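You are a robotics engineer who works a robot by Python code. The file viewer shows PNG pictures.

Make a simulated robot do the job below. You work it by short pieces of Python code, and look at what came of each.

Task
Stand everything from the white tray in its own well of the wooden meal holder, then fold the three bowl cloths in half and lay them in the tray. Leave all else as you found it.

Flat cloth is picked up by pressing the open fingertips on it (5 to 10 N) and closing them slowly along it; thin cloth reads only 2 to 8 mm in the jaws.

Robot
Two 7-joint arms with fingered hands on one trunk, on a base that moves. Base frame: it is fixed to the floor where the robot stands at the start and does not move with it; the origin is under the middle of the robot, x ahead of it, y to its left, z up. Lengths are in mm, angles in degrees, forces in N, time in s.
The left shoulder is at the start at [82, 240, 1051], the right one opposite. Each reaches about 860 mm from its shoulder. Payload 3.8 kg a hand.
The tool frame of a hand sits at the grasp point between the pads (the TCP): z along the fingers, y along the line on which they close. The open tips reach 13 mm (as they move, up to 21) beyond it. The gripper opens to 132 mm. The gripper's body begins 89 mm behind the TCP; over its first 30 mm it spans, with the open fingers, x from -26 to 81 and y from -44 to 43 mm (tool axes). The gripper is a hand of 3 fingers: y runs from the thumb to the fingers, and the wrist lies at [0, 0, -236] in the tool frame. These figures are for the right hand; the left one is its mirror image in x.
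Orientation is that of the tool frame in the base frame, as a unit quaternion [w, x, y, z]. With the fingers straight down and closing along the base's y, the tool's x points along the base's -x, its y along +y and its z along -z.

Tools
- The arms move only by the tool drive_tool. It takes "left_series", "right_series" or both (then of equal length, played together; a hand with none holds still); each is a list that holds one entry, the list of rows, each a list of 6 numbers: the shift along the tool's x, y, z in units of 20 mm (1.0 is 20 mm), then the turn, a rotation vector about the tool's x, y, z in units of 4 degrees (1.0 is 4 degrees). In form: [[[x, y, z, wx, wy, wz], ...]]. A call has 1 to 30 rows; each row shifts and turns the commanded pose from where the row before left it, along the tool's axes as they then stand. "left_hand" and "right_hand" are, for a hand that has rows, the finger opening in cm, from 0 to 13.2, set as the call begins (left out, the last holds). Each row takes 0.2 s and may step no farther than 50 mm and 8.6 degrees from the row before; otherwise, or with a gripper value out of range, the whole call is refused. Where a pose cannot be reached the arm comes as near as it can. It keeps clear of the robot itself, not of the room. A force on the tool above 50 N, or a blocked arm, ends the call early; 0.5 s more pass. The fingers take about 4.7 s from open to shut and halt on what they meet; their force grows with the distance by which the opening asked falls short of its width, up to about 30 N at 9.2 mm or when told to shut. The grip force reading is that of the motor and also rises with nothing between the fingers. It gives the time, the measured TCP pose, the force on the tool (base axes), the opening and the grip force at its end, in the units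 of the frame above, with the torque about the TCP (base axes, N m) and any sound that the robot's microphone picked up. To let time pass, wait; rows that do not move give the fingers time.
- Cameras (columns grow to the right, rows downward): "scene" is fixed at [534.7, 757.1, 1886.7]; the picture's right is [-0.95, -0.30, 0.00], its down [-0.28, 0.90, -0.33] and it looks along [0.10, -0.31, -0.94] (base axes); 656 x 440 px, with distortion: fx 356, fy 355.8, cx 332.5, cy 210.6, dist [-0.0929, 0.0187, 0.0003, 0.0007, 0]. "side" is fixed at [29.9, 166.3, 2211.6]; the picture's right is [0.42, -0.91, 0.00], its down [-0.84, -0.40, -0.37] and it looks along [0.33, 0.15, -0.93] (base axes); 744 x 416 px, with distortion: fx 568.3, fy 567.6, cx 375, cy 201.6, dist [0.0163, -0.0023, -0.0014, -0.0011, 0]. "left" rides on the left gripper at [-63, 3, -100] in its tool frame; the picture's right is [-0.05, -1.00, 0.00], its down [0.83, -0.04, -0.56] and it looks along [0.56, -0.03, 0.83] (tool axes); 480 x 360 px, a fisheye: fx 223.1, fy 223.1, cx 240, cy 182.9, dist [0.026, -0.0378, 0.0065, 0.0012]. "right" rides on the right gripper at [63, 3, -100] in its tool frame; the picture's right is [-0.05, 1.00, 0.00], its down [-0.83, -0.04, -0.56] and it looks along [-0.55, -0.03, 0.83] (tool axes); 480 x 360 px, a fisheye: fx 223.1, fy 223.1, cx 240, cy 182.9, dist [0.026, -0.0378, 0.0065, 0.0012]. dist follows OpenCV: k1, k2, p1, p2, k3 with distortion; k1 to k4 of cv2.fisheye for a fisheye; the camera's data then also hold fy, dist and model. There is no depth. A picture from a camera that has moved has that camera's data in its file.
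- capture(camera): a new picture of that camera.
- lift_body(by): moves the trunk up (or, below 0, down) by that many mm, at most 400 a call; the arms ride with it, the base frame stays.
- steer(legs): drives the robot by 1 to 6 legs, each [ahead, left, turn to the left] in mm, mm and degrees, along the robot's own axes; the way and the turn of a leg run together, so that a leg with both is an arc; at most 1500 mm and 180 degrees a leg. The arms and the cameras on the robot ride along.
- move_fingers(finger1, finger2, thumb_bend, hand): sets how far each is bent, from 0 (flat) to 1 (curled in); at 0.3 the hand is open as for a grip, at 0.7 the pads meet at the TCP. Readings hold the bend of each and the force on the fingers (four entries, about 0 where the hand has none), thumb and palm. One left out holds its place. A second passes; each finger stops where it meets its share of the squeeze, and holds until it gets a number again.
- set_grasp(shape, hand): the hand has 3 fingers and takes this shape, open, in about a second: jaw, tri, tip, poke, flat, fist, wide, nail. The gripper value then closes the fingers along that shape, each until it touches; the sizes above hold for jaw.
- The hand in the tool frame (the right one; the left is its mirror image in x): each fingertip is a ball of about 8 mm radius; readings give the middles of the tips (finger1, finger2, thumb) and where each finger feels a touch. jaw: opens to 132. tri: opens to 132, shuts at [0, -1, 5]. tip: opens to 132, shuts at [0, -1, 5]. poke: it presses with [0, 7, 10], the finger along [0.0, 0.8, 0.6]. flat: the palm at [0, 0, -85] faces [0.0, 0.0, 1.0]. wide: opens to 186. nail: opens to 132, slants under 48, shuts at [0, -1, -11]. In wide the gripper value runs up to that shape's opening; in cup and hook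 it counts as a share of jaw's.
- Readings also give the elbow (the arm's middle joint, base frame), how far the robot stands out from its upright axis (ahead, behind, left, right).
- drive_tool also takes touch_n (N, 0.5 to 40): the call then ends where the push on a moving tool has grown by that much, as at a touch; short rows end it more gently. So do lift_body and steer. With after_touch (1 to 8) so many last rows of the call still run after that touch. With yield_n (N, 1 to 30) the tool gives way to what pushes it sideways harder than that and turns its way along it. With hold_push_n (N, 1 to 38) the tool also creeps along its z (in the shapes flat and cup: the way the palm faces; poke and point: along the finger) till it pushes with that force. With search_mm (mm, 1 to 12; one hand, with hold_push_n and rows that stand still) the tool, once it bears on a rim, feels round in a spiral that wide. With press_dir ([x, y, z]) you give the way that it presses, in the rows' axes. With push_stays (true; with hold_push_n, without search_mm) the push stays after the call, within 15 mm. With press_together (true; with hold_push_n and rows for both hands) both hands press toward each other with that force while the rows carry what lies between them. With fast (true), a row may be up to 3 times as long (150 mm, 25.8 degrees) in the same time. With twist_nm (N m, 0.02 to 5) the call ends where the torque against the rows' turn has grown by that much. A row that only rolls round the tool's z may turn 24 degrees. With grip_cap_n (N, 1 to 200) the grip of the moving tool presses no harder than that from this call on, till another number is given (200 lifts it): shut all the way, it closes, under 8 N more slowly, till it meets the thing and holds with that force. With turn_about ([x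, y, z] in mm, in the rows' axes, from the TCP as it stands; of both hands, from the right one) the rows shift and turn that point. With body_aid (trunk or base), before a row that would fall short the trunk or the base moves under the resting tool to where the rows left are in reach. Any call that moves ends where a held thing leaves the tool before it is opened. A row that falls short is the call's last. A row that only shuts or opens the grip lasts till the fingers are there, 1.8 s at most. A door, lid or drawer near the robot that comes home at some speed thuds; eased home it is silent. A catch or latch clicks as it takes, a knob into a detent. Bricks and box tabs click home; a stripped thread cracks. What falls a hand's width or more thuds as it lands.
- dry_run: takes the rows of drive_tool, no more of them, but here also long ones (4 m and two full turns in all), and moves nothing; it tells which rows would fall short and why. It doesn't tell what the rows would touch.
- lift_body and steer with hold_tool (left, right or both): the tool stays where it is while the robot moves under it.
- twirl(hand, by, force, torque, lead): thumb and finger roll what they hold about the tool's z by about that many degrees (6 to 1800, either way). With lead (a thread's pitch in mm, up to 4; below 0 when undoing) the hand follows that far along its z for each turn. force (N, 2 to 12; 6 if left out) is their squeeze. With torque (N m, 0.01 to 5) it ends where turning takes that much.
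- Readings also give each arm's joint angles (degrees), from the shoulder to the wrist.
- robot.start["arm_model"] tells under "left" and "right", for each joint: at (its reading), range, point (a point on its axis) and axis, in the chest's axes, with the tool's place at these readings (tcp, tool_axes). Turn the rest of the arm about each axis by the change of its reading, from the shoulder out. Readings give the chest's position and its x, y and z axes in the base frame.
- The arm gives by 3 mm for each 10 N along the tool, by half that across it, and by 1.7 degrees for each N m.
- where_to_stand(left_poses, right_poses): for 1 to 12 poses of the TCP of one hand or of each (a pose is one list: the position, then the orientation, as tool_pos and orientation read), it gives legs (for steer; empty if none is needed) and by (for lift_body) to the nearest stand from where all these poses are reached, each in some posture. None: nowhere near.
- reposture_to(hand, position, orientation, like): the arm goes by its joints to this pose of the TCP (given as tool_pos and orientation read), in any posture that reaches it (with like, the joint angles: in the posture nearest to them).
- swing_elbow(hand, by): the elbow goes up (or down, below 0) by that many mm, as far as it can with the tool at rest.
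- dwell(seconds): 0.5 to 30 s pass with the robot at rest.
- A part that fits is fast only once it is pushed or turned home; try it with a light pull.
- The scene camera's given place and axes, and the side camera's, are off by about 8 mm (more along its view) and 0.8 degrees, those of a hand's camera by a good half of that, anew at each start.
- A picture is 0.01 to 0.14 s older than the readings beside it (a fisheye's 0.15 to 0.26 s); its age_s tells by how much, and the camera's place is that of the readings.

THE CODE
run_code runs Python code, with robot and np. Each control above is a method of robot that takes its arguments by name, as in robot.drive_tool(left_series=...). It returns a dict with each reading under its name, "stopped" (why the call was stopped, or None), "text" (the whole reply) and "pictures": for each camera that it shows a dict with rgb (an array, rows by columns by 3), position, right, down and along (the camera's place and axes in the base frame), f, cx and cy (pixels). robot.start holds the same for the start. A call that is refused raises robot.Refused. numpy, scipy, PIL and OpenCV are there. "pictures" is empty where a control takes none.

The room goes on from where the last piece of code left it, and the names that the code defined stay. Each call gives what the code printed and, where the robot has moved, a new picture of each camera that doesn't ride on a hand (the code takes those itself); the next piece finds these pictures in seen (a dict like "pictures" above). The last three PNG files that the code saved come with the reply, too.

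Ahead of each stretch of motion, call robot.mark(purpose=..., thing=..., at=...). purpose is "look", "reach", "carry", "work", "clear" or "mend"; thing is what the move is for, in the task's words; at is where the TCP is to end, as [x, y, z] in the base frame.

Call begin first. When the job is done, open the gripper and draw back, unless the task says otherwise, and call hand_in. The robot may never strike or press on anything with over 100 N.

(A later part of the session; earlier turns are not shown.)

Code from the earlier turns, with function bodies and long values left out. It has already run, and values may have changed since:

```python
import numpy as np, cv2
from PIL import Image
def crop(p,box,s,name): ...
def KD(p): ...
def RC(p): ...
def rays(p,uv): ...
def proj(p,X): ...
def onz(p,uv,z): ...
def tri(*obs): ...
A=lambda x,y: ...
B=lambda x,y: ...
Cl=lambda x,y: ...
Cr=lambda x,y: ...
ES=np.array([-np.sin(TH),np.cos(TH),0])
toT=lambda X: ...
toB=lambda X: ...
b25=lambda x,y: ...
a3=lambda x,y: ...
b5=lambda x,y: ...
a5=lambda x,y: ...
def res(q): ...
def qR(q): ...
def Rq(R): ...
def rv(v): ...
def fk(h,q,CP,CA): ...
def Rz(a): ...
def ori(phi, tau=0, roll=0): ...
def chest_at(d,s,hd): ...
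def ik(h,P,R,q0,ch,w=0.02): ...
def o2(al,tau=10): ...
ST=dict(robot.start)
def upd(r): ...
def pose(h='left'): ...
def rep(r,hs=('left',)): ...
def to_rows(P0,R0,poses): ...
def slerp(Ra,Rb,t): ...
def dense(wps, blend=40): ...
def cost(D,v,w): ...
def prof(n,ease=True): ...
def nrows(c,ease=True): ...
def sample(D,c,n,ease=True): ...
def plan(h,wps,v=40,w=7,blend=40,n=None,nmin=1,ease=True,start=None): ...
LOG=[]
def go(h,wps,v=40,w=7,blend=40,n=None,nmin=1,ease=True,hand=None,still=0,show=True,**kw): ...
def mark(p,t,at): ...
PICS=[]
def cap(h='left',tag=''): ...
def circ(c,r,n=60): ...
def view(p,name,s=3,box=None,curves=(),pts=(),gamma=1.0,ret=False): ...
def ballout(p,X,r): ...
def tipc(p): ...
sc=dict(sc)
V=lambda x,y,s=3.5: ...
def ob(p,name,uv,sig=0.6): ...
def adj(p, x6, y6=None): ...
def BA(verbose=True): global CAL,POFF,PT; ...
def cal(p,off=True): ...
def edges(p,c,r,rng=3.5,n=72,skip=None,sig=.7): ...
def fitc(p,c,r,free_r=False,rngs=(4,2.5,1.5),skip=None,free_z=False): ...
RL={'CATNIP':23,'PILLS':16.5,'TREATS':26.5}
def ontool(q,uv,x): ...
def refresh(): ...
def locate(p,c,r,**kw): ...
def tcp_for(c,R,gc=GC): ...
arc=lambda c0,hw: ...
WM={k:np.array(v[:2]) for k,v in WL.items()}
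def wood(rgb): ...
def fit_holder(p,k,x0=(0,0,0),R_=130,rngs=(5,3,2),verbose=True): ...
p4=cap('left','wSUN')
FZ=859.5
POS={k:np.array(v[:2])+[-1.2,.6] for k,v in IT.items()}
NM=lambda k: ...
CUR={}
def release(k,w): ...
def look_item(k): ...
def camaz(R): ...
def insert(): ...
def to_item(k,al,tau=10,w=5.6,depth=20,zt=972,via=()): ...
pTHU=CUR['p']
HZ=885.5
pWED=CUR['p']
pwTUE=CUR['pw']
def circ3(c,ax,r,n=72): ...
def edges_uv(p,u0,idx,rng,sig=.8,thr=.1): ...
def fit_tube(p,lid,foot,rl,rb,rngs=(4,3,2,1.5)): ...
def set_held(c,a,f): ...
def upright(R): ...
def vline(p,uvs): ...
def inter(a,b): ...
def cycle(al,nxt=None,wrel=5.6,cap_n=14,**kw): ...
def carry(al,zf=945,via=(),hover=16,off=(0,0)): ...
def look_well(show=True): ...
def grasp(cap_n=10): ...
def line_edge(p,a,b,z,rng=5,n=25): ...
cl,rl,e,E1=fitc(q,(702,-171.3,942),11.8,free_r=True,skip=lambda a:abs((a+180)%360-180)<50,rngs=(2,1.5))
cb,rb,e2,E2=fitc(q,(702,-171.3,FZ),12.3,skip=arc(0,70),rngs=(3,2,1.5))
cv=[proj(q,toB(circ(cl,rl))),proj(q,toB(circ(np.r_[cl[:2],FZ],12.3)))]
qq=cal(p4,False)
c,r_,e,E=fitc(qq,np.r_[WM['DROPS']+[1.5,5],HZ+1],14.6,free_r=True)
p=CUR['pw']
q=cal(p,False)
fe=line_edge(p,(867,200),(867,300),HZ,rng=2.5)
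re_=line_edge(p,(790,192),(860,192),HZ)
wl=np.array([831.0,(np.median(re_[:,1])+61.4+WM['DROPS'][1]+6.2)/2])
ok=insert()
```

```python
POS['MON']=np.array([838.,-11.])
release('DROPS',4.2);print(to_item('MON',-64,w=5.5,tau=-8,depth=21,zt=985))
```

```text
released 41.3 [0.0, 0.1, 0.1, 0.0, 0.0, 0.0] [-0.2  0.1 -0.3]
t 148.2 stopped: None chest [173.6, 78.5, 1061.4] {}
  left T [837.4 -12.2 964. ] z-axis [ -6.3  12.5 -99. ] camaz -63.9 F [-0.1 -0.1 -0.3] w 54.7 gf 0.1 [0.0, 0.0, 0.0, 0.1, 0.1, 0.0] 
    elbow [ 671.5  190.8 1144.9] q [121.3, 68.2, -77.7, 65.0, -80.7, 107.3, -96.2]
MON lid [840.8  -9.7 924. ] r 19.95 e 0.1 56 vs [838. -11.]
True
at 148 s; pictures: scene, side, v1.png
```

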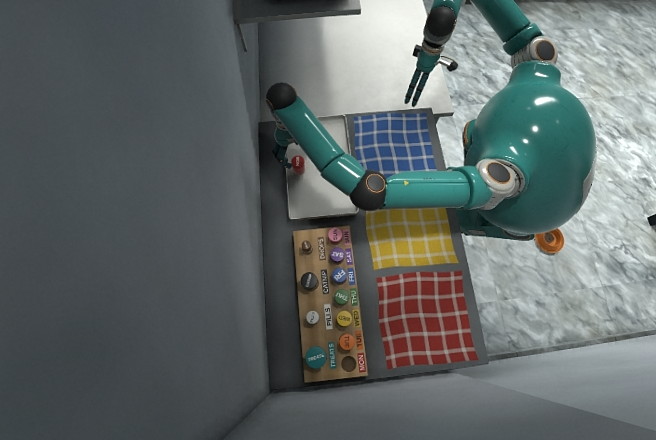

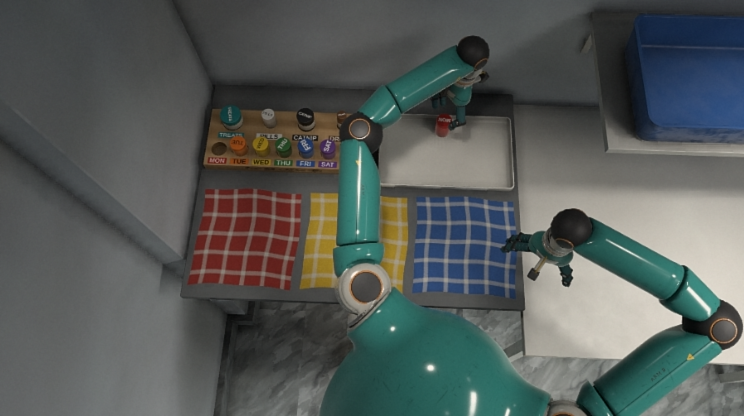

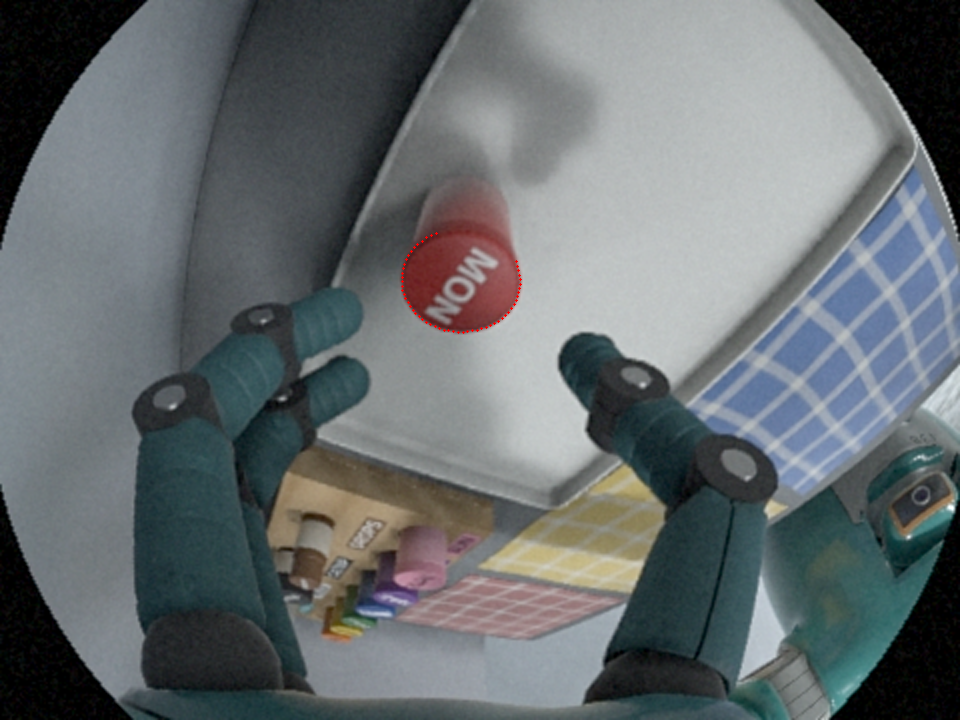

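```python
ok=grasp(14);print(ok)
if ok:
    R0=pose()[1];zt=toT(pose()[0])[2]+948-FZ
    try: ok=carry(-64,zf=948,off=(1,2),via=[((765,200,zt),Rz(-64-camaz(R0))@R0)]);print(ok)
    except ValueError as ex: print('no rim');view(PICS[-1],'v3.png',4,box=(80,40,400,270),gamma=.6)
```

```text
t 151.2 stopped: None chest [173.6, 78.6, 1061.4] {}
  left T [838.3 -12.  908.6] z-axis [ -6.1  12.7 -99. ] camaz -63.8 F [ 0.1 -0.3  0.1] w 29.4 gf 10.6 [4.6, 3.8, 0.0, 0.1, 8.7, 0.0] 
    elbow [ 676.2  198.7 1121. ] q [115.4, 68.7, -77.9, 68.6, -81.6, 101.3, -94.7]
lid [841.   -7.2 924. ] 20.16 0.11 63 foot [841.3  -7.2 859.5] 0.11 17 lid in tool [  5.2   4.5 -14.8]
True
t 156.2 stopped: None chest [173.6, 78.7, 1061.7] {}
  left T [749.6 565.4 950.4] z-axis [ -5.8  12.7 -99. ] camaz -64.2 F [ 0.2  0.1 -0.8] w 29.8 gf 14.0 [7.2, 5.8, 0.0, 0.0, 13.0, 0.0] 
    elbow [ 473.9  461.1 1164. ] q [107.8, 131.0, -92.4, 65.0, -78.3, 94.1, -163.7]
holder shift [3.5 6.1 0. ] med 0.32 [('MON', 30)]
lid moved [ 0.3 -1.   0.7] foot moved [-0.8 -0.4  0.7] axis [  1.3  -1.  100. ] 0.09 50 22
correction [0.5 4.  0. ]
False
at 156 s; pictures: scene, side, v2.png, v3.png
```

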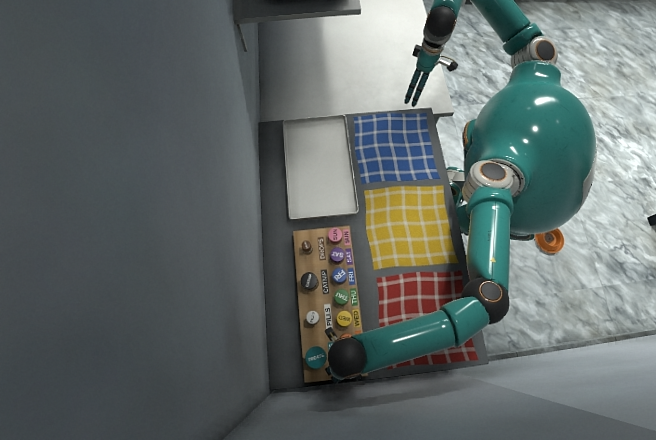

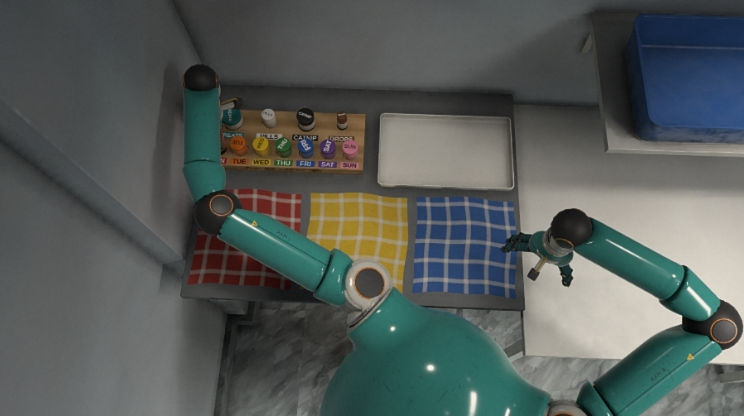

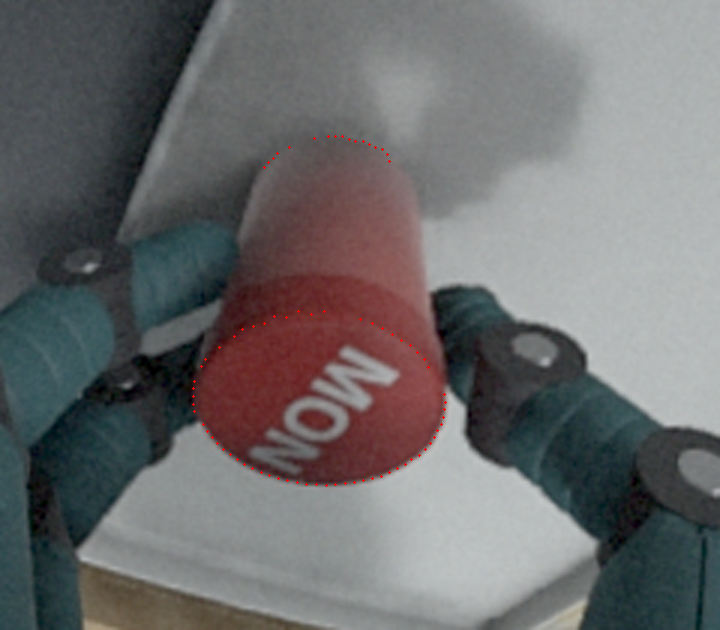

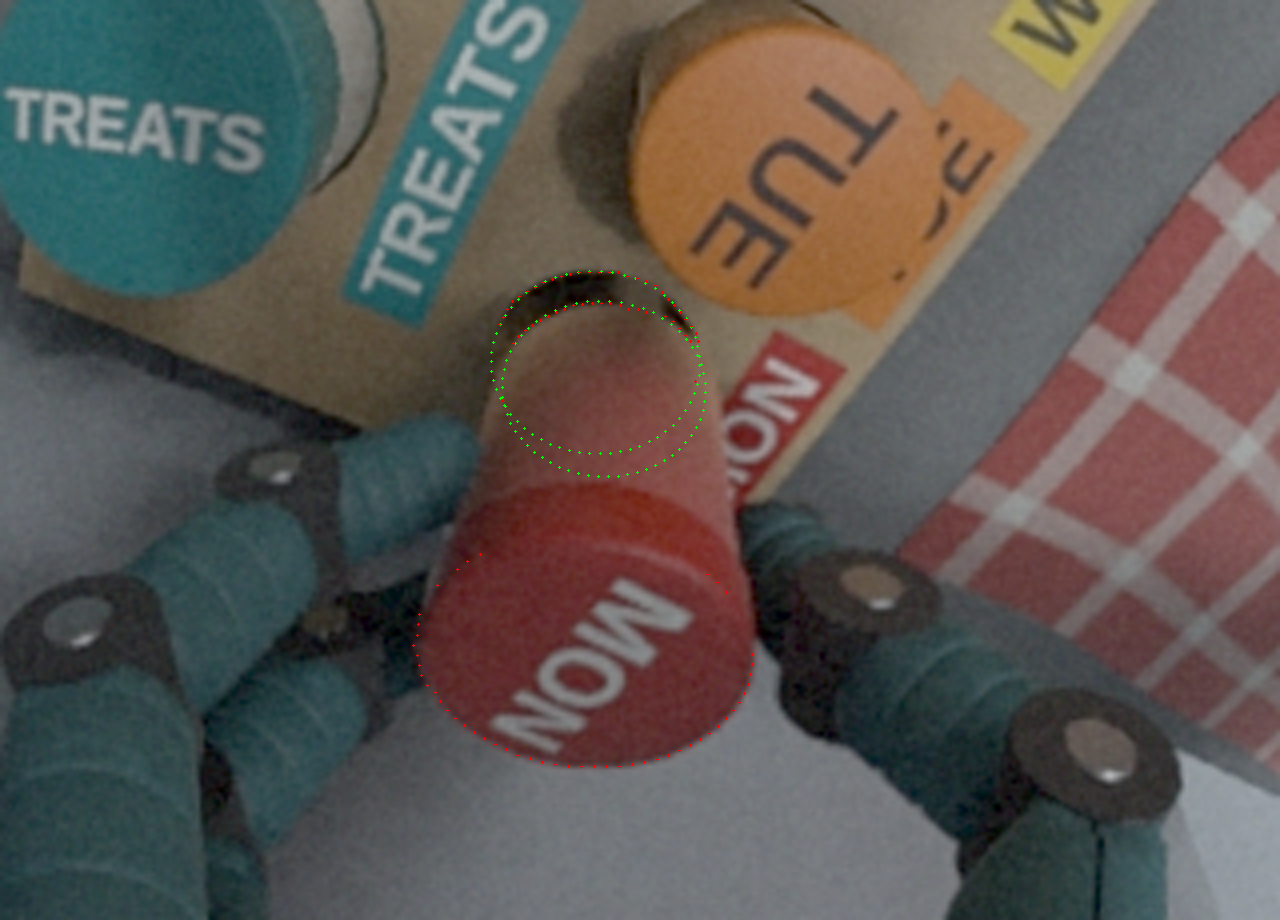

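```python
p=CUR['pw'];q=cal(p,False)
c,r_,e,E=fitc(q,(753,515,926.5),20,free_z=True);print('TUE lid',c,e,len(E))
c,r_,e,E=fitc(q,(835,547,925.5),26.7,free_z=True);print('TREATS lid',c,e,len(E))
le=line_edge(p,(800,607),(865,607),HZ);fr=line_edge(p,(706,470),(706,580),HZ);print(np.median(le[:,1]),np.median(fr[:,0]),WM['MON']+[3.5,6.1])
qq=cal(pwTUE,False);c,r_,e,E=fitc(qq,np.r_[WM['MON'],HZ],20.2,free_r=True);le=line_edge(pwTUE,(720,602),(800,602),HZ);fr=line_edge(pwTUE,(703,550),(703,598),HZ,n=12);print(c,r_,np.median(le[:,1])-c[1],np.median(fr[:,0])-c[0])
```

```text
TUE lid [751.8 516.6 925.6] 0.141529643733314 63
TREATS lid [835.4 545.9 927.3] 0.1201687546849817 66
609.0372851945565 705.4148436254609 [752.7 574. ]
[749.2 567.6 885.5] 19.775884032720214 34.36676611383484 -42.67911167869181
at 156 s; pictures: none, as the robot has not moved
```

```python
CUR.update(dl=np.array([0.7,4.0,0]),hz=HZ)
ok=insert()
if ok: release('MON',5.2)
def ro(h,az,tau=0,pitch=0):
    # camera toward table azimuth az; tau: fingers lean toward the camera side; pitch: fingers lean toward +d
    R=o2(az,tau) if h=='left' else ori(az,tau)
    return rv(-ES*np.radians(pitch))@R
print(toT(ro('left',90,0,40).T)*100,toT(ro('right',-90,0,40).T)*100)
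for st in((158,48,12),(156,40,8)):
  ch=chest_at(st[0],st[1],23.1+st[2]);print(st)
  for h,q0 in(('left',np.array([107.8,131.0,-92.4,110.0,-78.3,94.1,0])),('right',np.array([125,100,-80,116.2,105,-96.7,-130]))):
    az=90 if h=='left' else -90;sg=1 if h=='left' else -1
    for nm,P,tau,pt in[('yel',(520,205+85*sg,870),0,0),('yelup',(520,205+85*sg,1010),0,10),('blue',(520,-68+85*sg,870),0,0),('blueup',(520,-68+85*sg,1010),0,10),('red',(520,477+75*sg,870),10*sg,0),('redup',(520,477+75*sg,1010),10*sg,10),('far',(860,-22+85*sg,1000),0,42),('lay',(735,-22+85*sg,890),0,45)]:
        q,e,pts=ik(h,toB(P),ro(h,az,tau,pt),q0,ch);print(' ',h,nm,q,round(e,1),toT(pts[3]))
```

```text
t 158.9 stopped: stopped in row 10 (left hand): the force on the tool changed by as much as was asked; the commanded pose now lies on the row's line, as far along as the tool got chest [173.5, 78.5, 1061.7] {}
  left T [749.5 569.7 909.6] z-axis [ -5.8  12.7 -99. ] camaz -64.2 F [-0.1  0.1 -0.3] w 29.8 gf 13.3 [8.0, 6.0, 0.0, 0.0, 13.7, 0.0] 
    elbow [ 474.2  461.9 1160. ] q [107.6, 130.9, -100.2, 66.7, -75.0, 86.6, -163.5]
depth in well 25.0
released 51.2 [0.0, 0.0, 0.0, 0.1, 0.0, 0.0] [-0.1  0.  -0.5]
[[  -0.  -100.    -0. ]
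 [ -76.6    0.   -64.3]
 [  64.3   -0.   -76.6]] [[   0.  -100.     0. ]
 [ -76.6   -0.   -64.3]
 [  64.3   -0.   -76.6]]
(158, 48, 12)
  left yel [121.7  74.6 -84.  128.5 -79.1  81.1  67.6] 0.0 [ 380.7  551.7 1146.8]
  left yelup [140.   80.6 -78.3 127.6 -67.   89.2  66.4] 0.0 [ 338.2  552.1 1210.4]
  left blue [133.7  25.8 -84.6 104.7 -76.1  78.6  93.7] 0.0 [ 510.1  311.5 1158.4]
  left blueup [153.6  32.1 -82.3 104.3 -64.5  81.5  91.7] 0.0 [ 455.6  314.  1270.7]
  left red [113.5 101.5 -86.7 113.9 -87.3  85.   25.8] 0.0 [ 239.9  607.6 1144.7]
  left redup [125.9 107.3 -75.9 112.9 -80.8  97.2  22.9] 0.0 [ 205.5  604.8 1164.4]
  left far [ 134.8   22.6  -83.7   61.4 -108.2   68.6   62.2] 0.0 [ 510.   292.1 1160.5]
  left lay [ 115.8   29.2  -76.2  102.  -135.4   85.9   88.2] 0.0 [ 516.6  357.7 1065.7]
  right yel [127.3  45.3 -82.6 120.  101.  -80.9 -66.7] 0.0 [ 610.1 -162.2 1147.7]
  right yelup [147.7  48.4 -79.5 117.  114.1 -88.6 -68.1] 0.0 [ 564.9 -166.3 1252.9]
  right blue [  53.8   77.5   -4.3  141.   101.9 -112.   -95.6] 13.9 [ 480.5 -423.4  992.7]
  right blueup [  84.9   92.5   -6.5  141.   122.5 -112.   -89.1] 0.7 [ 481.3 -423.4 1115.1]
  right red [132.9   1.8 -81.5  58.9 101.4 -76.2 -83.2] 0.0 [ 525.5   62.2 1116.5]
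  right redup [149.4   3.5 -78.5  55.2 105.6 -85.4 -84. ] 0.0 [ 488.8   64.1 1204.1]
  right far [ 122.1   82.5  -79.4  105.4   68.   -73.8 -112.7] 0.0 [ 539.2 -357.1 1155.1]
  right lay [106.6  89.2 -80.  138.1  46.1 -78.2 -84.4] 0.0 [ 515.3 -394.8 1119.1]
(156, 40, 8)
  left yel [120.4  81.9 -84.  131.7 -79.   81.   67.3] 0.0 [ 379.5  551.  1147.4]
  left yelup [138.8  87.4 -77.1 130.3 -66.5  90.9  66.4] 0.0 [ 340.2  551.8 1201.3]
  left blue [132.4  31.6 -84.8 109.4 -76.7  78.6  96.4] 0.0 [ 524.3  311.6 1158.6]
  left blueup [152.8  37.3 -82.9 108.5 -64.6  81.9  94.3] 0.0 [ 469.2  314.7 1270.7]
  left red [112.3 108.6 -87.5 115.3 -87.   83.9  23.8] 0.0 [ 237.1  597.  1148.5]
  left redup [123.8 114.3 -74.7 113.9 -80.6  97.5  20.7] 0.0 [ 203.2  594.4 1160.5]
  left far [ 132.6   30.2  -82.4   68.7 -110.7   71.1   65. ] 0.0 [ 524.7  303.6 1159.2]
  left lay [ 114.    35.4  -75.5  106.8 -135.6   87.7   89.7] 0.0 [ 528.9  359.6 1064.6]
  right yel [128.3  39.4 -82.6 114.6 101.3 -81.1 -70.1] 0.0 [ 593.3 -167.2 1146.5]
  right yelup [147.8  42.8 -79.2 112.  113.1 -88.4 -71.2] 0.0 [ 548.7 -170.7 1251.8]
  right blue [  65.7   73.3  -16.5  141.    98.7 -112.   -93.1] 4.9 [ 481.6 -425.1  992.1]
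  right blueup [138.6  98.8 -70.9 141.  119.3 -95.5 -97.3] 0.0 [ 424.7 -442.2 1189.3]
  right red [134.9  -6.5 -80.8  47.5 103.2 -77.1 -90.1] 0.0 [ 490.5   63.4 1110.9]
  right redup [151.6  -4.7 -77.5  43.6 106.6 -86.  -90.8] 0.0 [ 454.3   66.3 1194.7]
  right far [ 123.4   74.5  -79.8  100.6   67.7  -73.5 -113.3] 0.0 [ 536.4 -355.2 1155.2]
  right lay [107.5  81.  -78.7 133.9  46.3 -79.7 -86. ] 0.0 [ 515.4 -396.9 1108.3]
at 160 s; pictures: scene, side
```

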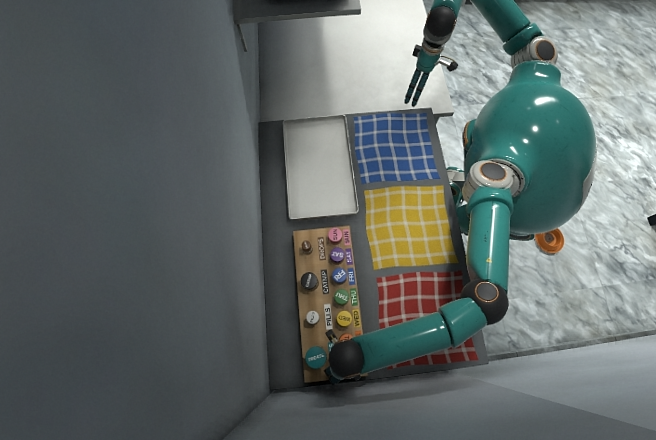

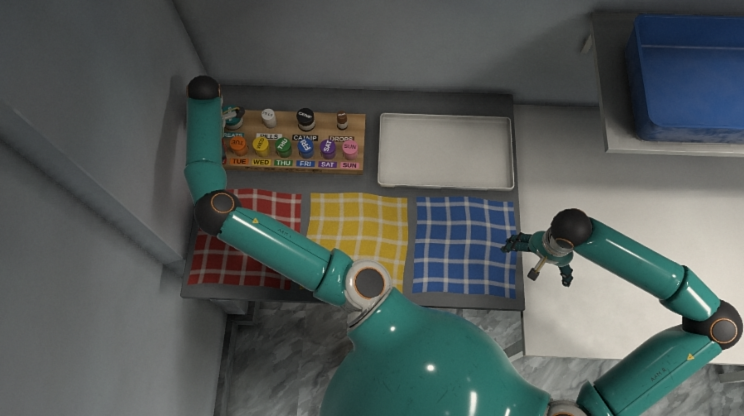

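```python
def rect(p,z,d0=350,d1=900,s0=-230,s1=630,k=2,grid=50,gamma=.8):
    s=np.arange(s1,s0,-1/k);d=np.arange(d1,d0,-1/k);S_,D_=np.meshgrid(s,d)
    uv=proj(p,toB(np.c_[D_.ravel(),S_.ravel(),np.full(S_.size,z)])).astype(np.float32).reshape(len(d),len(s),2)
    im=cv2.remap((255*(p['rgb']/255.)**gamma).astype(np.uint8),uv[...,0],uv[...,1],cv2.INTER_CUBIC)
    if grid:
        ov=im.copy()
        for x in range(-400,1000,grid):
            if s0<x<s1: c=int((s1-x)*k);cv2.line(ov,(c,0),(c,im.shape[0]),(0,255,0),1);cv2.putText(im,str(x),(c+2,14),0,.45,(255,255,255),1)
            if d0<x<d1: c=int((d1-x)*k);cv2.line(ov,(0,c),(im.shape[1],c),(0,255,0),1);cv2.putText(im,str(x),(2,c-2),0,.45,(255,255,255),1)
        im=cv2.addWeighted(im,.75,ov,.25,0)
    return im
def fixed(c,p=None):
    p=dict(p or robot.capture(camera=c)['pictures'][c]);p['cam']=c;return cal(p)
Image.fromarray(rect(cal(sc),854.2)).save('r1.png')
pM=[x for x in PICS if x['tag']=='hMON'][-1];pC=[x for x in PICS if x['tag']=='hCATNIP'][-1]
Image.fromarray(np.vstack([rect(fixed('side'),868,d0=640,d1=910,s0=-230,s1=200,k=2.4),rect(cal(pC,False),872,d0=640,d1=910,s0=-230,s1=200,k=2.4)])).save('r2.png')
qa=cal(pWED,False);qb=cal(pTHU,False);qc=cal(pC,False)
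X,e=tri((qa,V(527,12,2)),(qb,V(546,197,2)));print(toT(X),e)
X,e=tri((qc,V(860,70,2)),(qb,V(546,197,2)));print(toT(X),e)
```

```text
[ 876.5 -191.3  878.7] 0.19213589529423225
[ 877.7 -191.4  878.7] 1.2409092419880352
at 160 s; pictures: r1.png, r2.png
```

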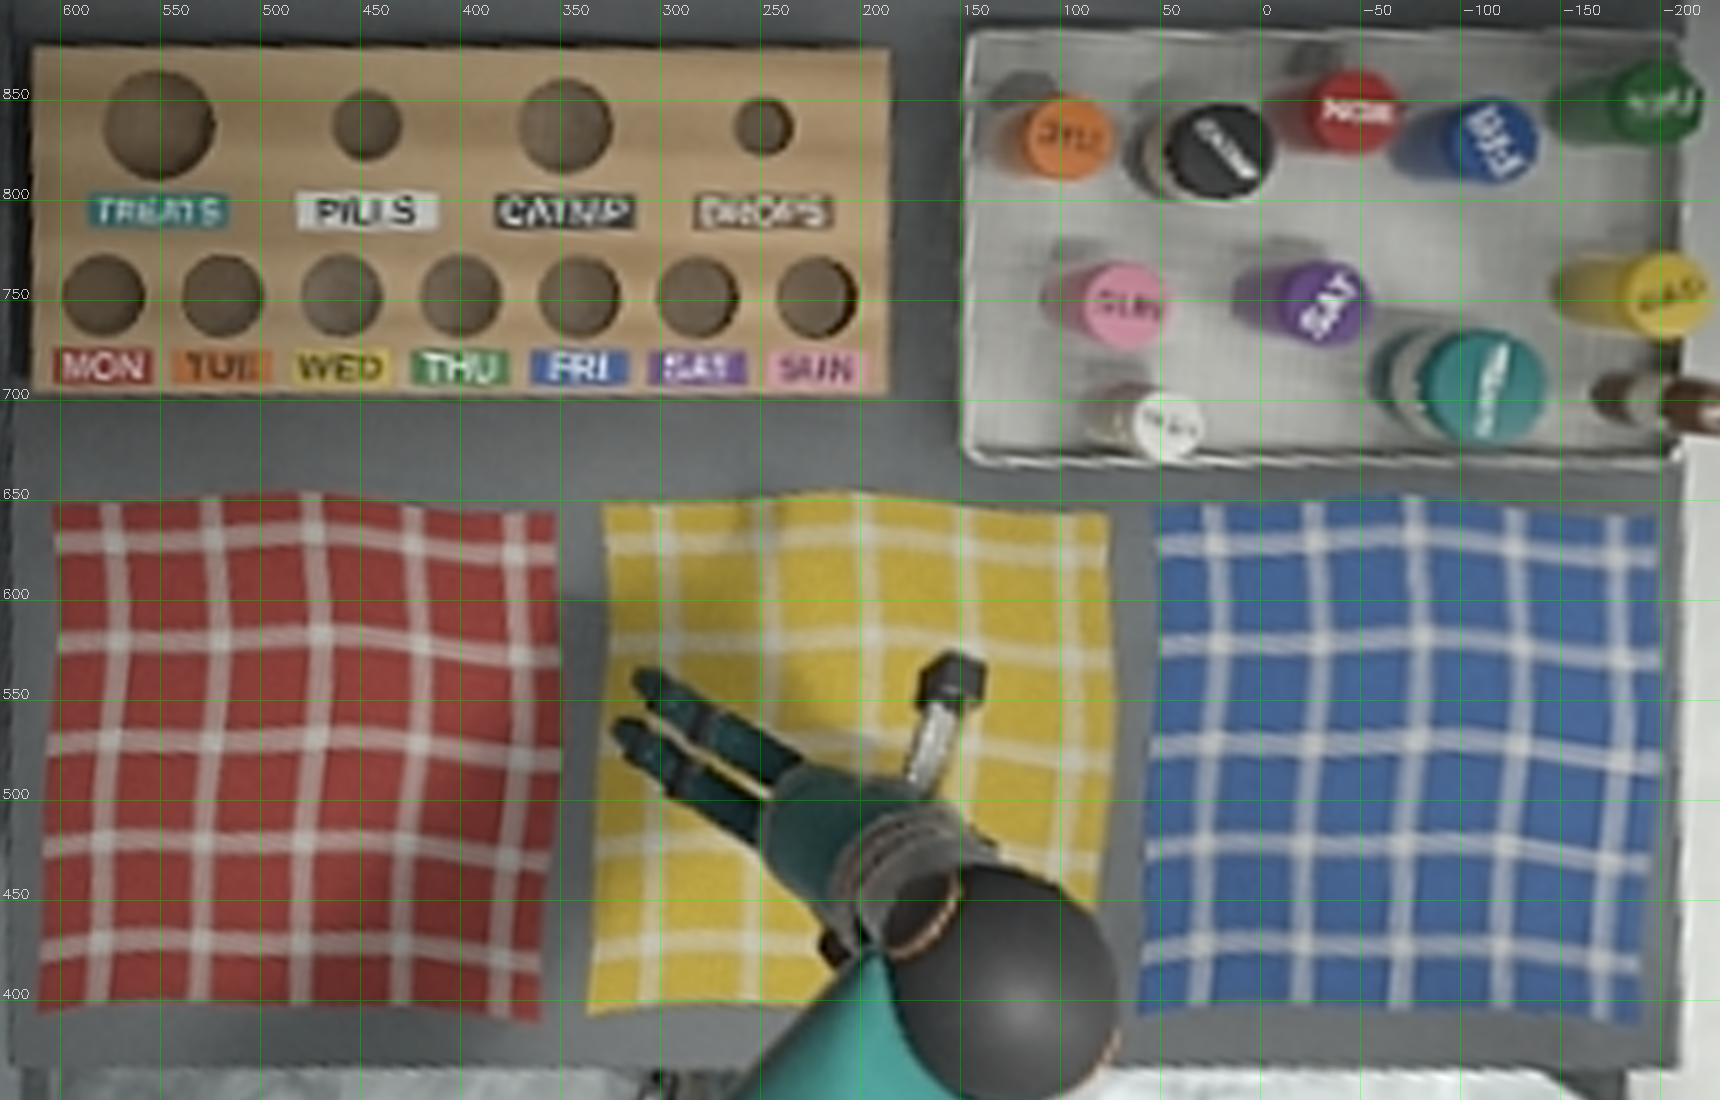

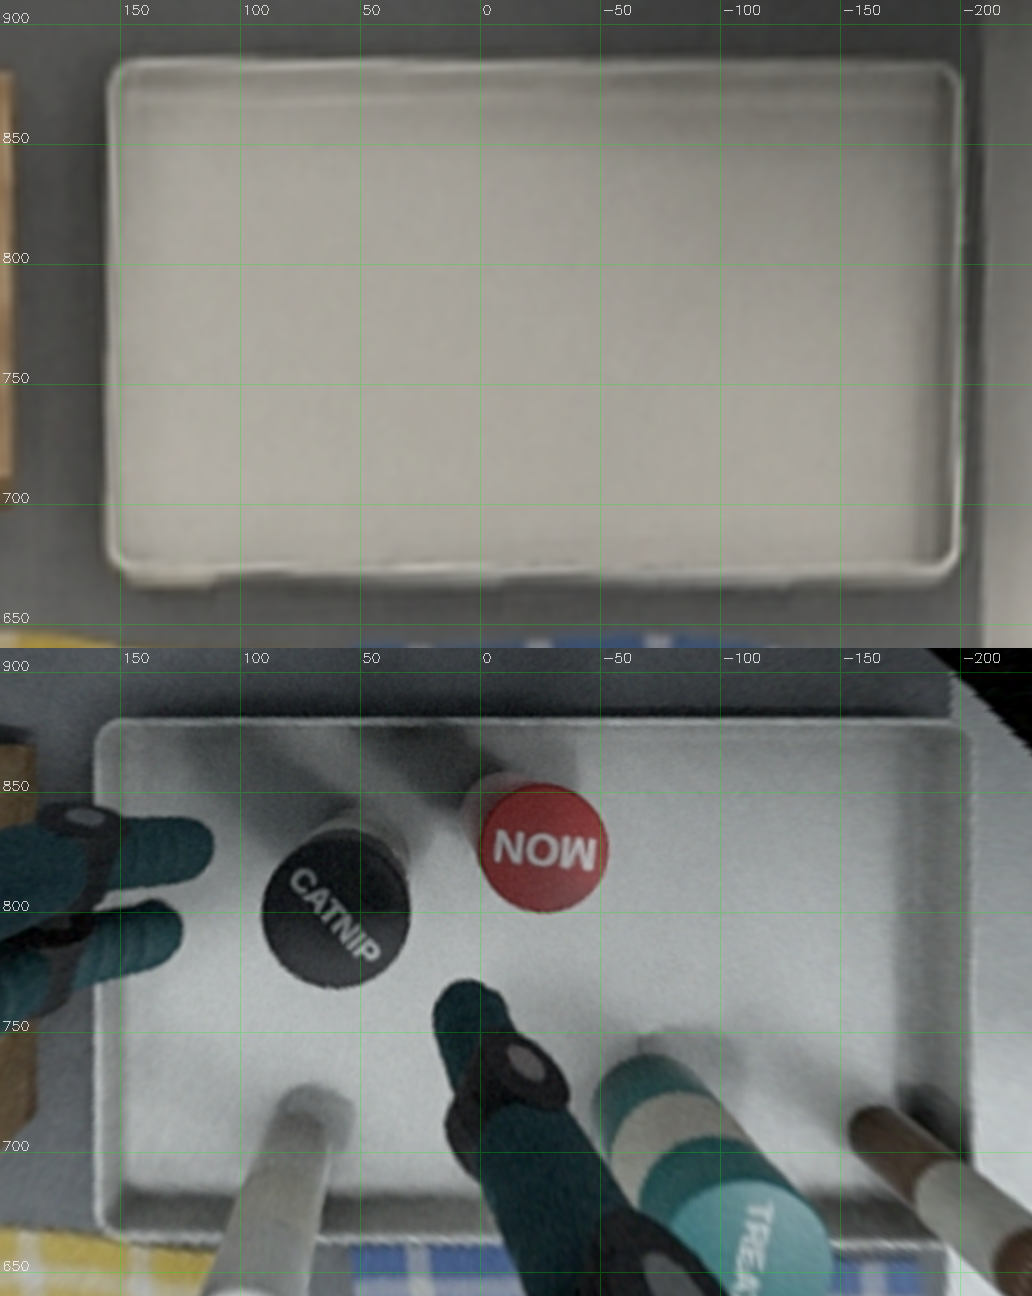

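```python
def go2(wl,wr,v=40,w=7,blend=40,nmin=1,still=0,hands=None,dry=False,ease=True,show=True,**kw):
    Ds={};n=nmin
    for h,wp,b in(('left',wl,blend),('right',wr,blend if not hasattr(blend,'__len__') or len(wl)==len(wr) else 40)):
        s=pose(h);D=dense([s]+[(toB(P),R) for P,R in wp],b);c=cost(D,v,w);Ds[h]=(s,D,c);n=max(n,nrows(c[-1],ease))
    a={h+'_series':[to_rows(*s,sample(D,c,n,ease))+[[0.]*6]*still] for h,(s,D,c) in Ds.items()}
    if dry: print(n,robot.dry_run(**a)['text']);return
    if hands is not None:a.update(left_hand=hands,right_hand=hands)
    r=upd(robot.drive_tool(**a,**kw));LOG.append(r['text'])
    if show:rep(r,('left','right'))
    return r
C0=toT(list(ST['robot x, y, heading'][:2])+[0]);TURN=33.0
pre=lambda P:(Rz(-TURN)@(np.array(P,float)-C0)+C0)
YL=(522.5,291,950);YR=(518,111,950)
P0,R0=pose('left');P0=toT(P0)
wl=[(P0+[0,0,68],R0),(pre(YL),ro('left',90-TURN))];wr=[(pre(YR),ro('right',-90-TURN))]
print(pre(YL),pre(YR))
go2(wl,wr,blend=[0,18,0],dry=True)
```

```text
[606.6  47.2 950. ] [ 504.8 -101.3  950. ]
21 every row is in reach
left fingertips at the last pose, as now bent (base frame): [[509.0, 299.0, 946.0], [505.0, 275.0, 946.0], [574.0, 276.0, 947.0]]
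right fingertips at the last pose, as now bent (base frame): [[429.0, 106.0, 944.0], [433.0, 130.0, 944.0], [578.0, 92.0, 946.0]]
at 160 s; pictures: scene, side
```

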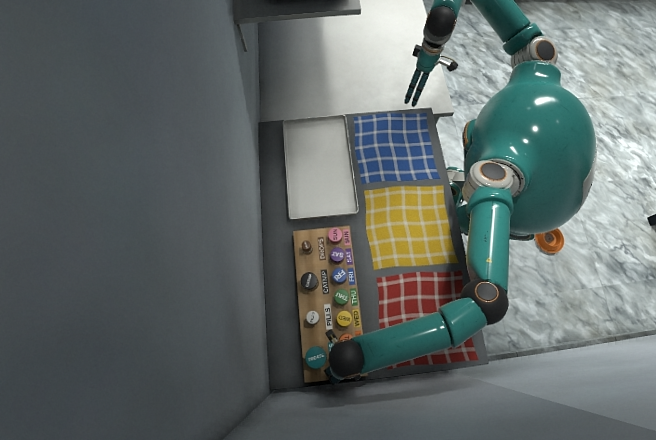

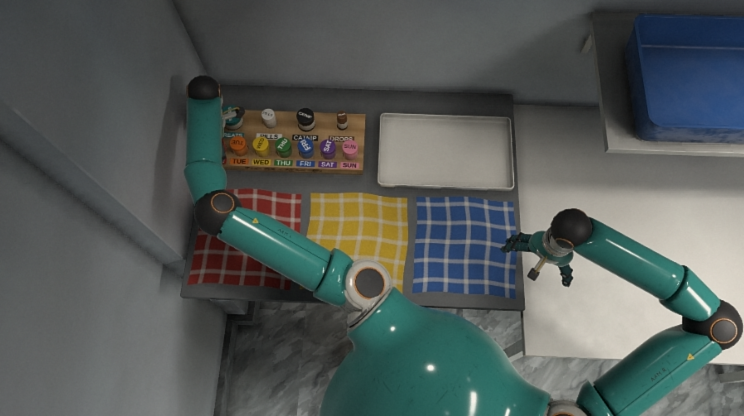

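```python
mark('reach','yellow bowl cloth',(522.5,291,870))
r=go2(wl,wr,blend=[0,18,0],right_hand=5.1)
if r['stopped'] is None:
    r=upd(robot.steer(legs=[[0,0,TURN]]));rep(r,('left','right'));print(r['robot x, y, heading'])
    r=upd(robot.dwell(seconds=0.5))
    pL=cap('left','hYel');pR=cap('right','hYel')
    Image.fromarray(np.hstack([view(pL,'',2,gamma=.7,ret=True),view(pR,'',2,gamma=.7,ret=True)])).save('c1.png')
    Image.fromarray(np.hstack([rect(cal(x,False),858,370,670,50,350,k=3) for x in(pL,pR)])).save('c2.png')
```

```text
t 164.8 stopped: None chest [173.6, 78.5, 1062.0] {}
  left T [607.2  46.8 951.8] z-axis [  -0.4    0.1 -100. ] camaz 56.9 F [-0.1  0.   0. ] w 51.5 gf 0.1 [0.0, 0.1, 0.0, 0.0, 0.0, 0.0] 
    elbow [ 624.5  342.4 1143. ] q [105.4, 95.5, -53.2, 132.0, -67.0, 96.5, 65.5]
  right T [ 504.2 -101.   949.5] z-axis [  -0.1   -0.2 -100. ] camaz -122.8 F [-0.1  0.   0.1] w 50.6 gf 0.1 [0.0, 0.0, 0.0, 0.0, 0.0, 0.0] 
    elbow [ 382.3 -367.6 1130. ] q [125.7, 27.9, -64.0, 102.7, 101.8, -99.8, -76.1]
t 166.7 stopped: None chest [170.3, 103.5, 1062.1] {}
  left T [521.6 293.5 951.5] z-axis [  -0.1   -0.6 -100. ] camaz 90.2 F [-0.2  0.2  0.1] w 51.5 gf 0.0 [0.0, 0.1, 0.1, 0.0, 0.0, 0.0] 
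    elbow [ 373.6  549.6 1142.8] q [105.3, 95.7, -53.1, 132.1, -67.0, 96.2, 65.2]
  right T [517.1 113.1 949.5] z-axis [  -0.1   -0.3 -100. ] camaz -89.6 F [ 0.1 -0.   0.1] w 50.6 gf 0.0 [0.0, 0.0, 0.0, 0.0, 0.0, 0.0] 
    elbow [ 562.7 -177.  1130.1] q [125.8, 27.9, -64.0, 102.7, 101.8, -99.8, -76.0]
[128.5, 86.2, 23.4]
at 167 s; pictures: scene, side, c1.png, c2.png
```

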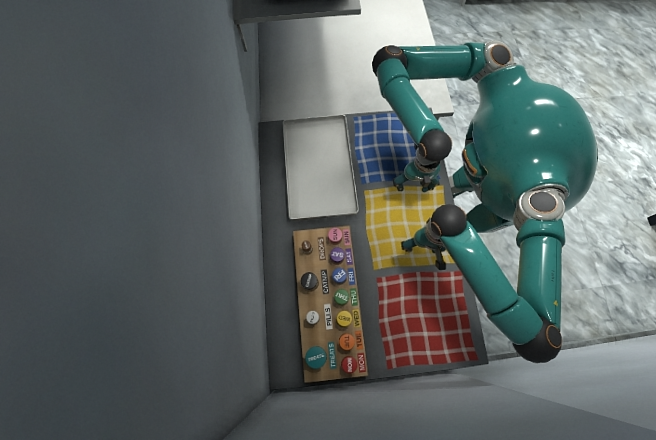

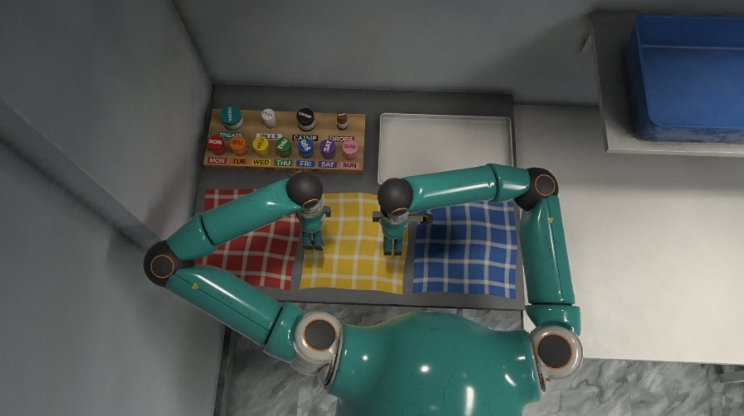

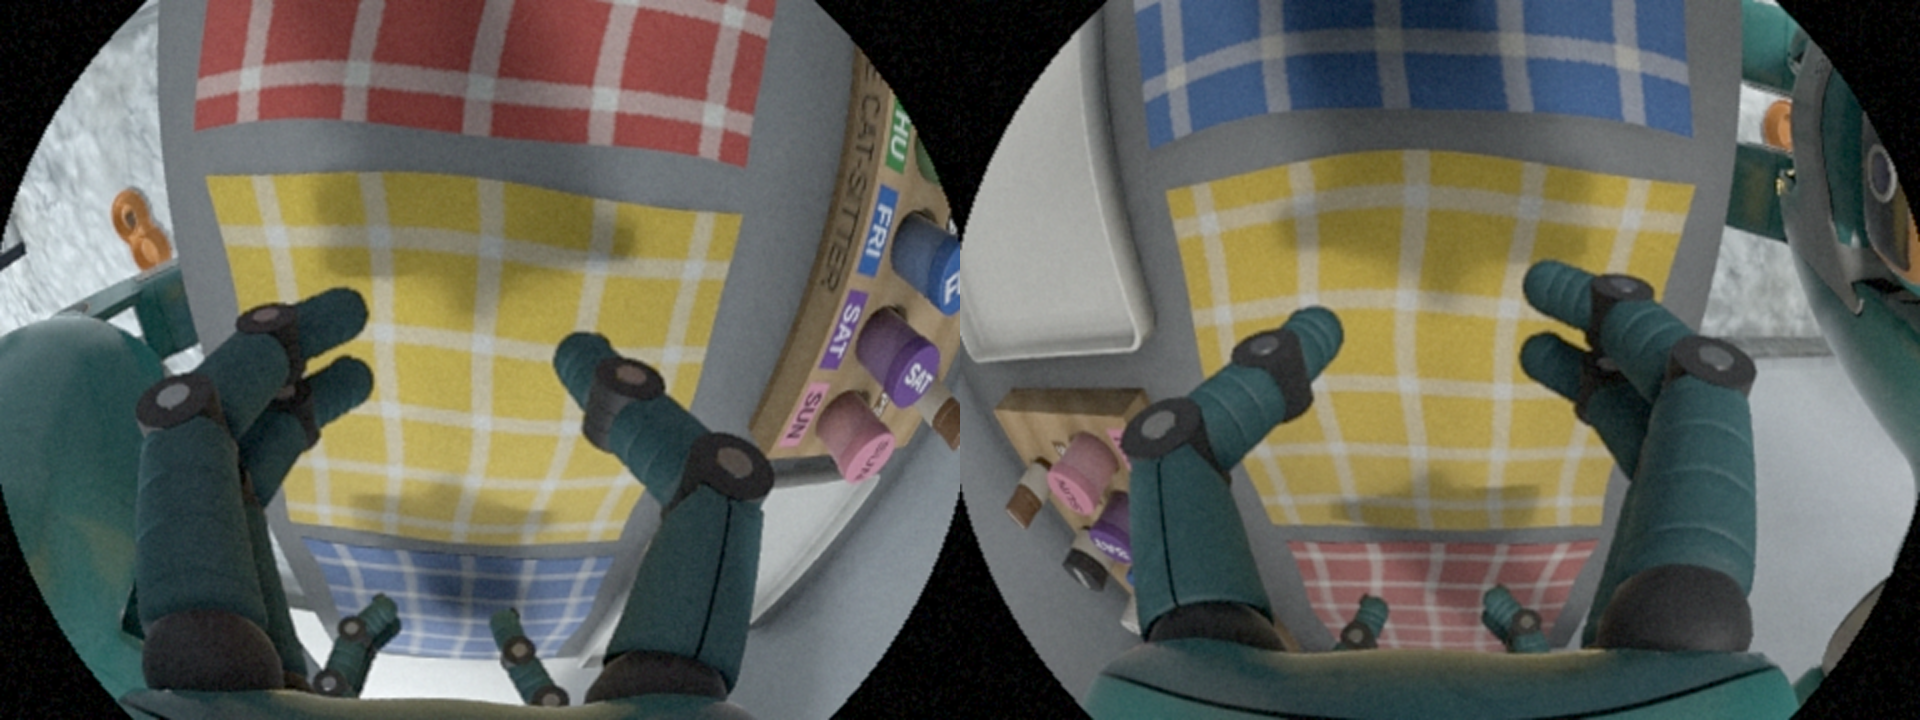

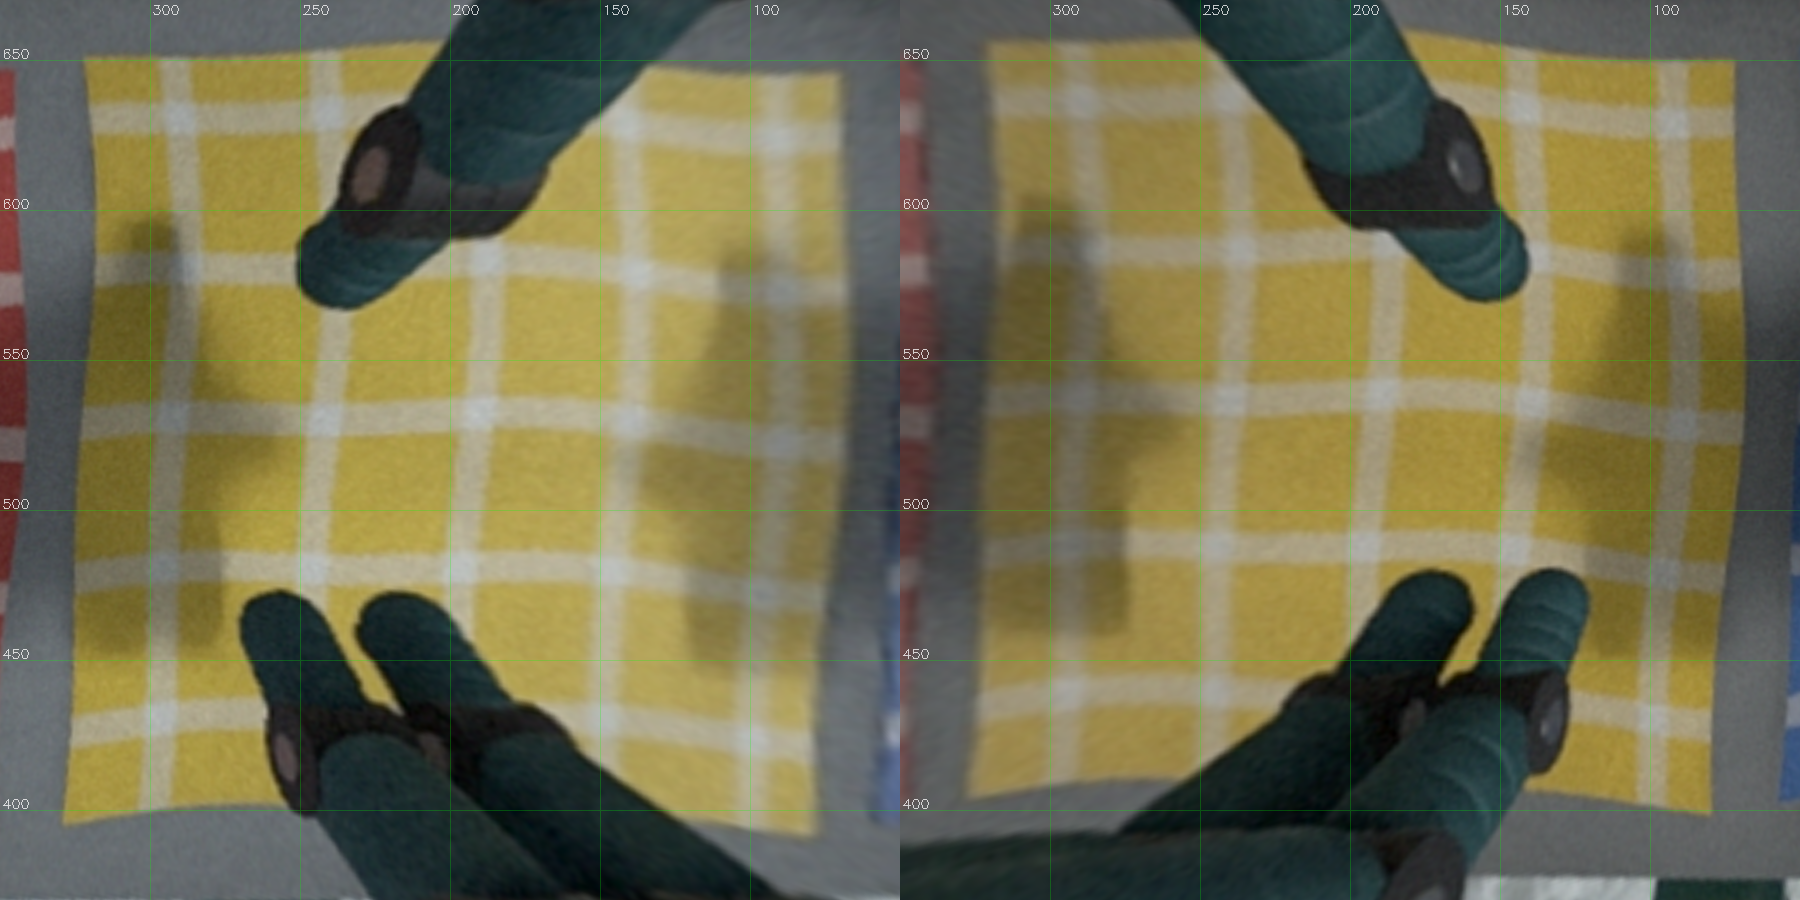

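```python
RLc,RRc=ro('left',90),ro('right',-90)
mark('reach','yellow bowl cloth',(526,287,872))
r=go2([((526,287,880),RLc)],[((524,105,878),RRc)],v=25)
Z=lambda n:[[[0.]*6]*n]
r=upd(robot.drive_tool(left_series=Z(6),right_series=Z(6),hold_push_n=7));rep(r,('left','right'));print(r['text'][-600:])
def snap(tag,name='c1.png',s=2):
    global pL,pR
    pL=cap('left',tag);pR=cap('right',tag)
    Image.fromarray(np.hstack([view(pL,'',s,gamma=.7,ret=True),view(pR,'',s,gamma=.7,ret=True)])).save(name)
snap('pressY')
```

```text
t 168.5 stopped: None chest [170.5, 103.3, 1062.1] {}
  left T [525.7 286.9 880.1] z-axis [  -0.2   -0.1 -100. ] camaz 90.2 F [-0.   0.2  0. ] w 51.5 gf 0.1 [0.0, 0.0, 0.0, 0.0, 0.0, 0.0] 
    elbow [ 383.8  550.6 1118.8] q [96.3, 93.3, -57.2, 135.6, -78.0, 88.2, 67.1]
  right T [524.5 105.1 877.8] z-axis [   0.2   -0.3 -100. ] camaz -90.1 F [ 0.2  0.  -0.1] w 50.6 gf 0.0 [0.0, 0.0, 0.1, 0.0, 0.0, 0.0] 
    elbow [ 568.4 -189.2 1085.9] q [118.4, 28.1, -69.0, 106.1, 93.8, -95.3, -75.7]
t 169.9 stopped: None chest [170.2, 102.9, 1062.0] {}
  left T [525.9 287.1 877.4] z-axis [   0.1   -0.2 -100. ] camaz 90.2 F [-0.5  0.9  7.8] w 51.8 gf 0.0 [0.0, 0.1, 0.1, 0.0, 0.0, 0.0] 
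    elbow [ 383.9  550.5 1118. ] q [95.9, 93.2, -57.3, 135.6, -78.6, 88.0, 67.1]
  right T [524.1 104.9 874.7] z-axis [  -0.2   -0.1 -100. ] camaz -90.1 F [ 1.1 -0.9  7.8] w 50.2 gf 0.1 [0.0, 0.0, 0.1, 0.1, 0.0, 0.0] 
    elbow [ 568.4 -189.1 1083. ] q [118.0, 28.0, -69.2, 106.1, 93.6, -95.1, -75.9]
 [0.0, 0.0, 0.1, 0.1, 0.0, 0.0]
right_fingertips: [[12.0, 33.7, 5.5], [-12.2, 32.6, 5.3], [-0.3, -34.6, 4.1]]
right_joint angles: [118.0, 28.0, -69.2, 106.1, 93.6, -95.1, -75.9]
right_elbow: [597.0, 49.1, 1083.0]
left joints allow a turn about the tool's z of: [240.0, -100.0]
right joints allow a turn about the tool's z of: [250.0, -90.0]
trunk travel left (down, up): [-363.0, 119.0]
robot x, y, heading: [128.5, 86.2, 23.4]
stands out: [470.0, 280.0, 590.0, 310.0]
chest position: [170.2, 102.9, 1062.0]
chest axes: [[0.8118, 0.3495, -0.4679], [-0.3953, 0.9186, 0.0003], [0.4299, 0.1847, 0.8838]]
at 170 s; pictures: scene, side, c1.png
```

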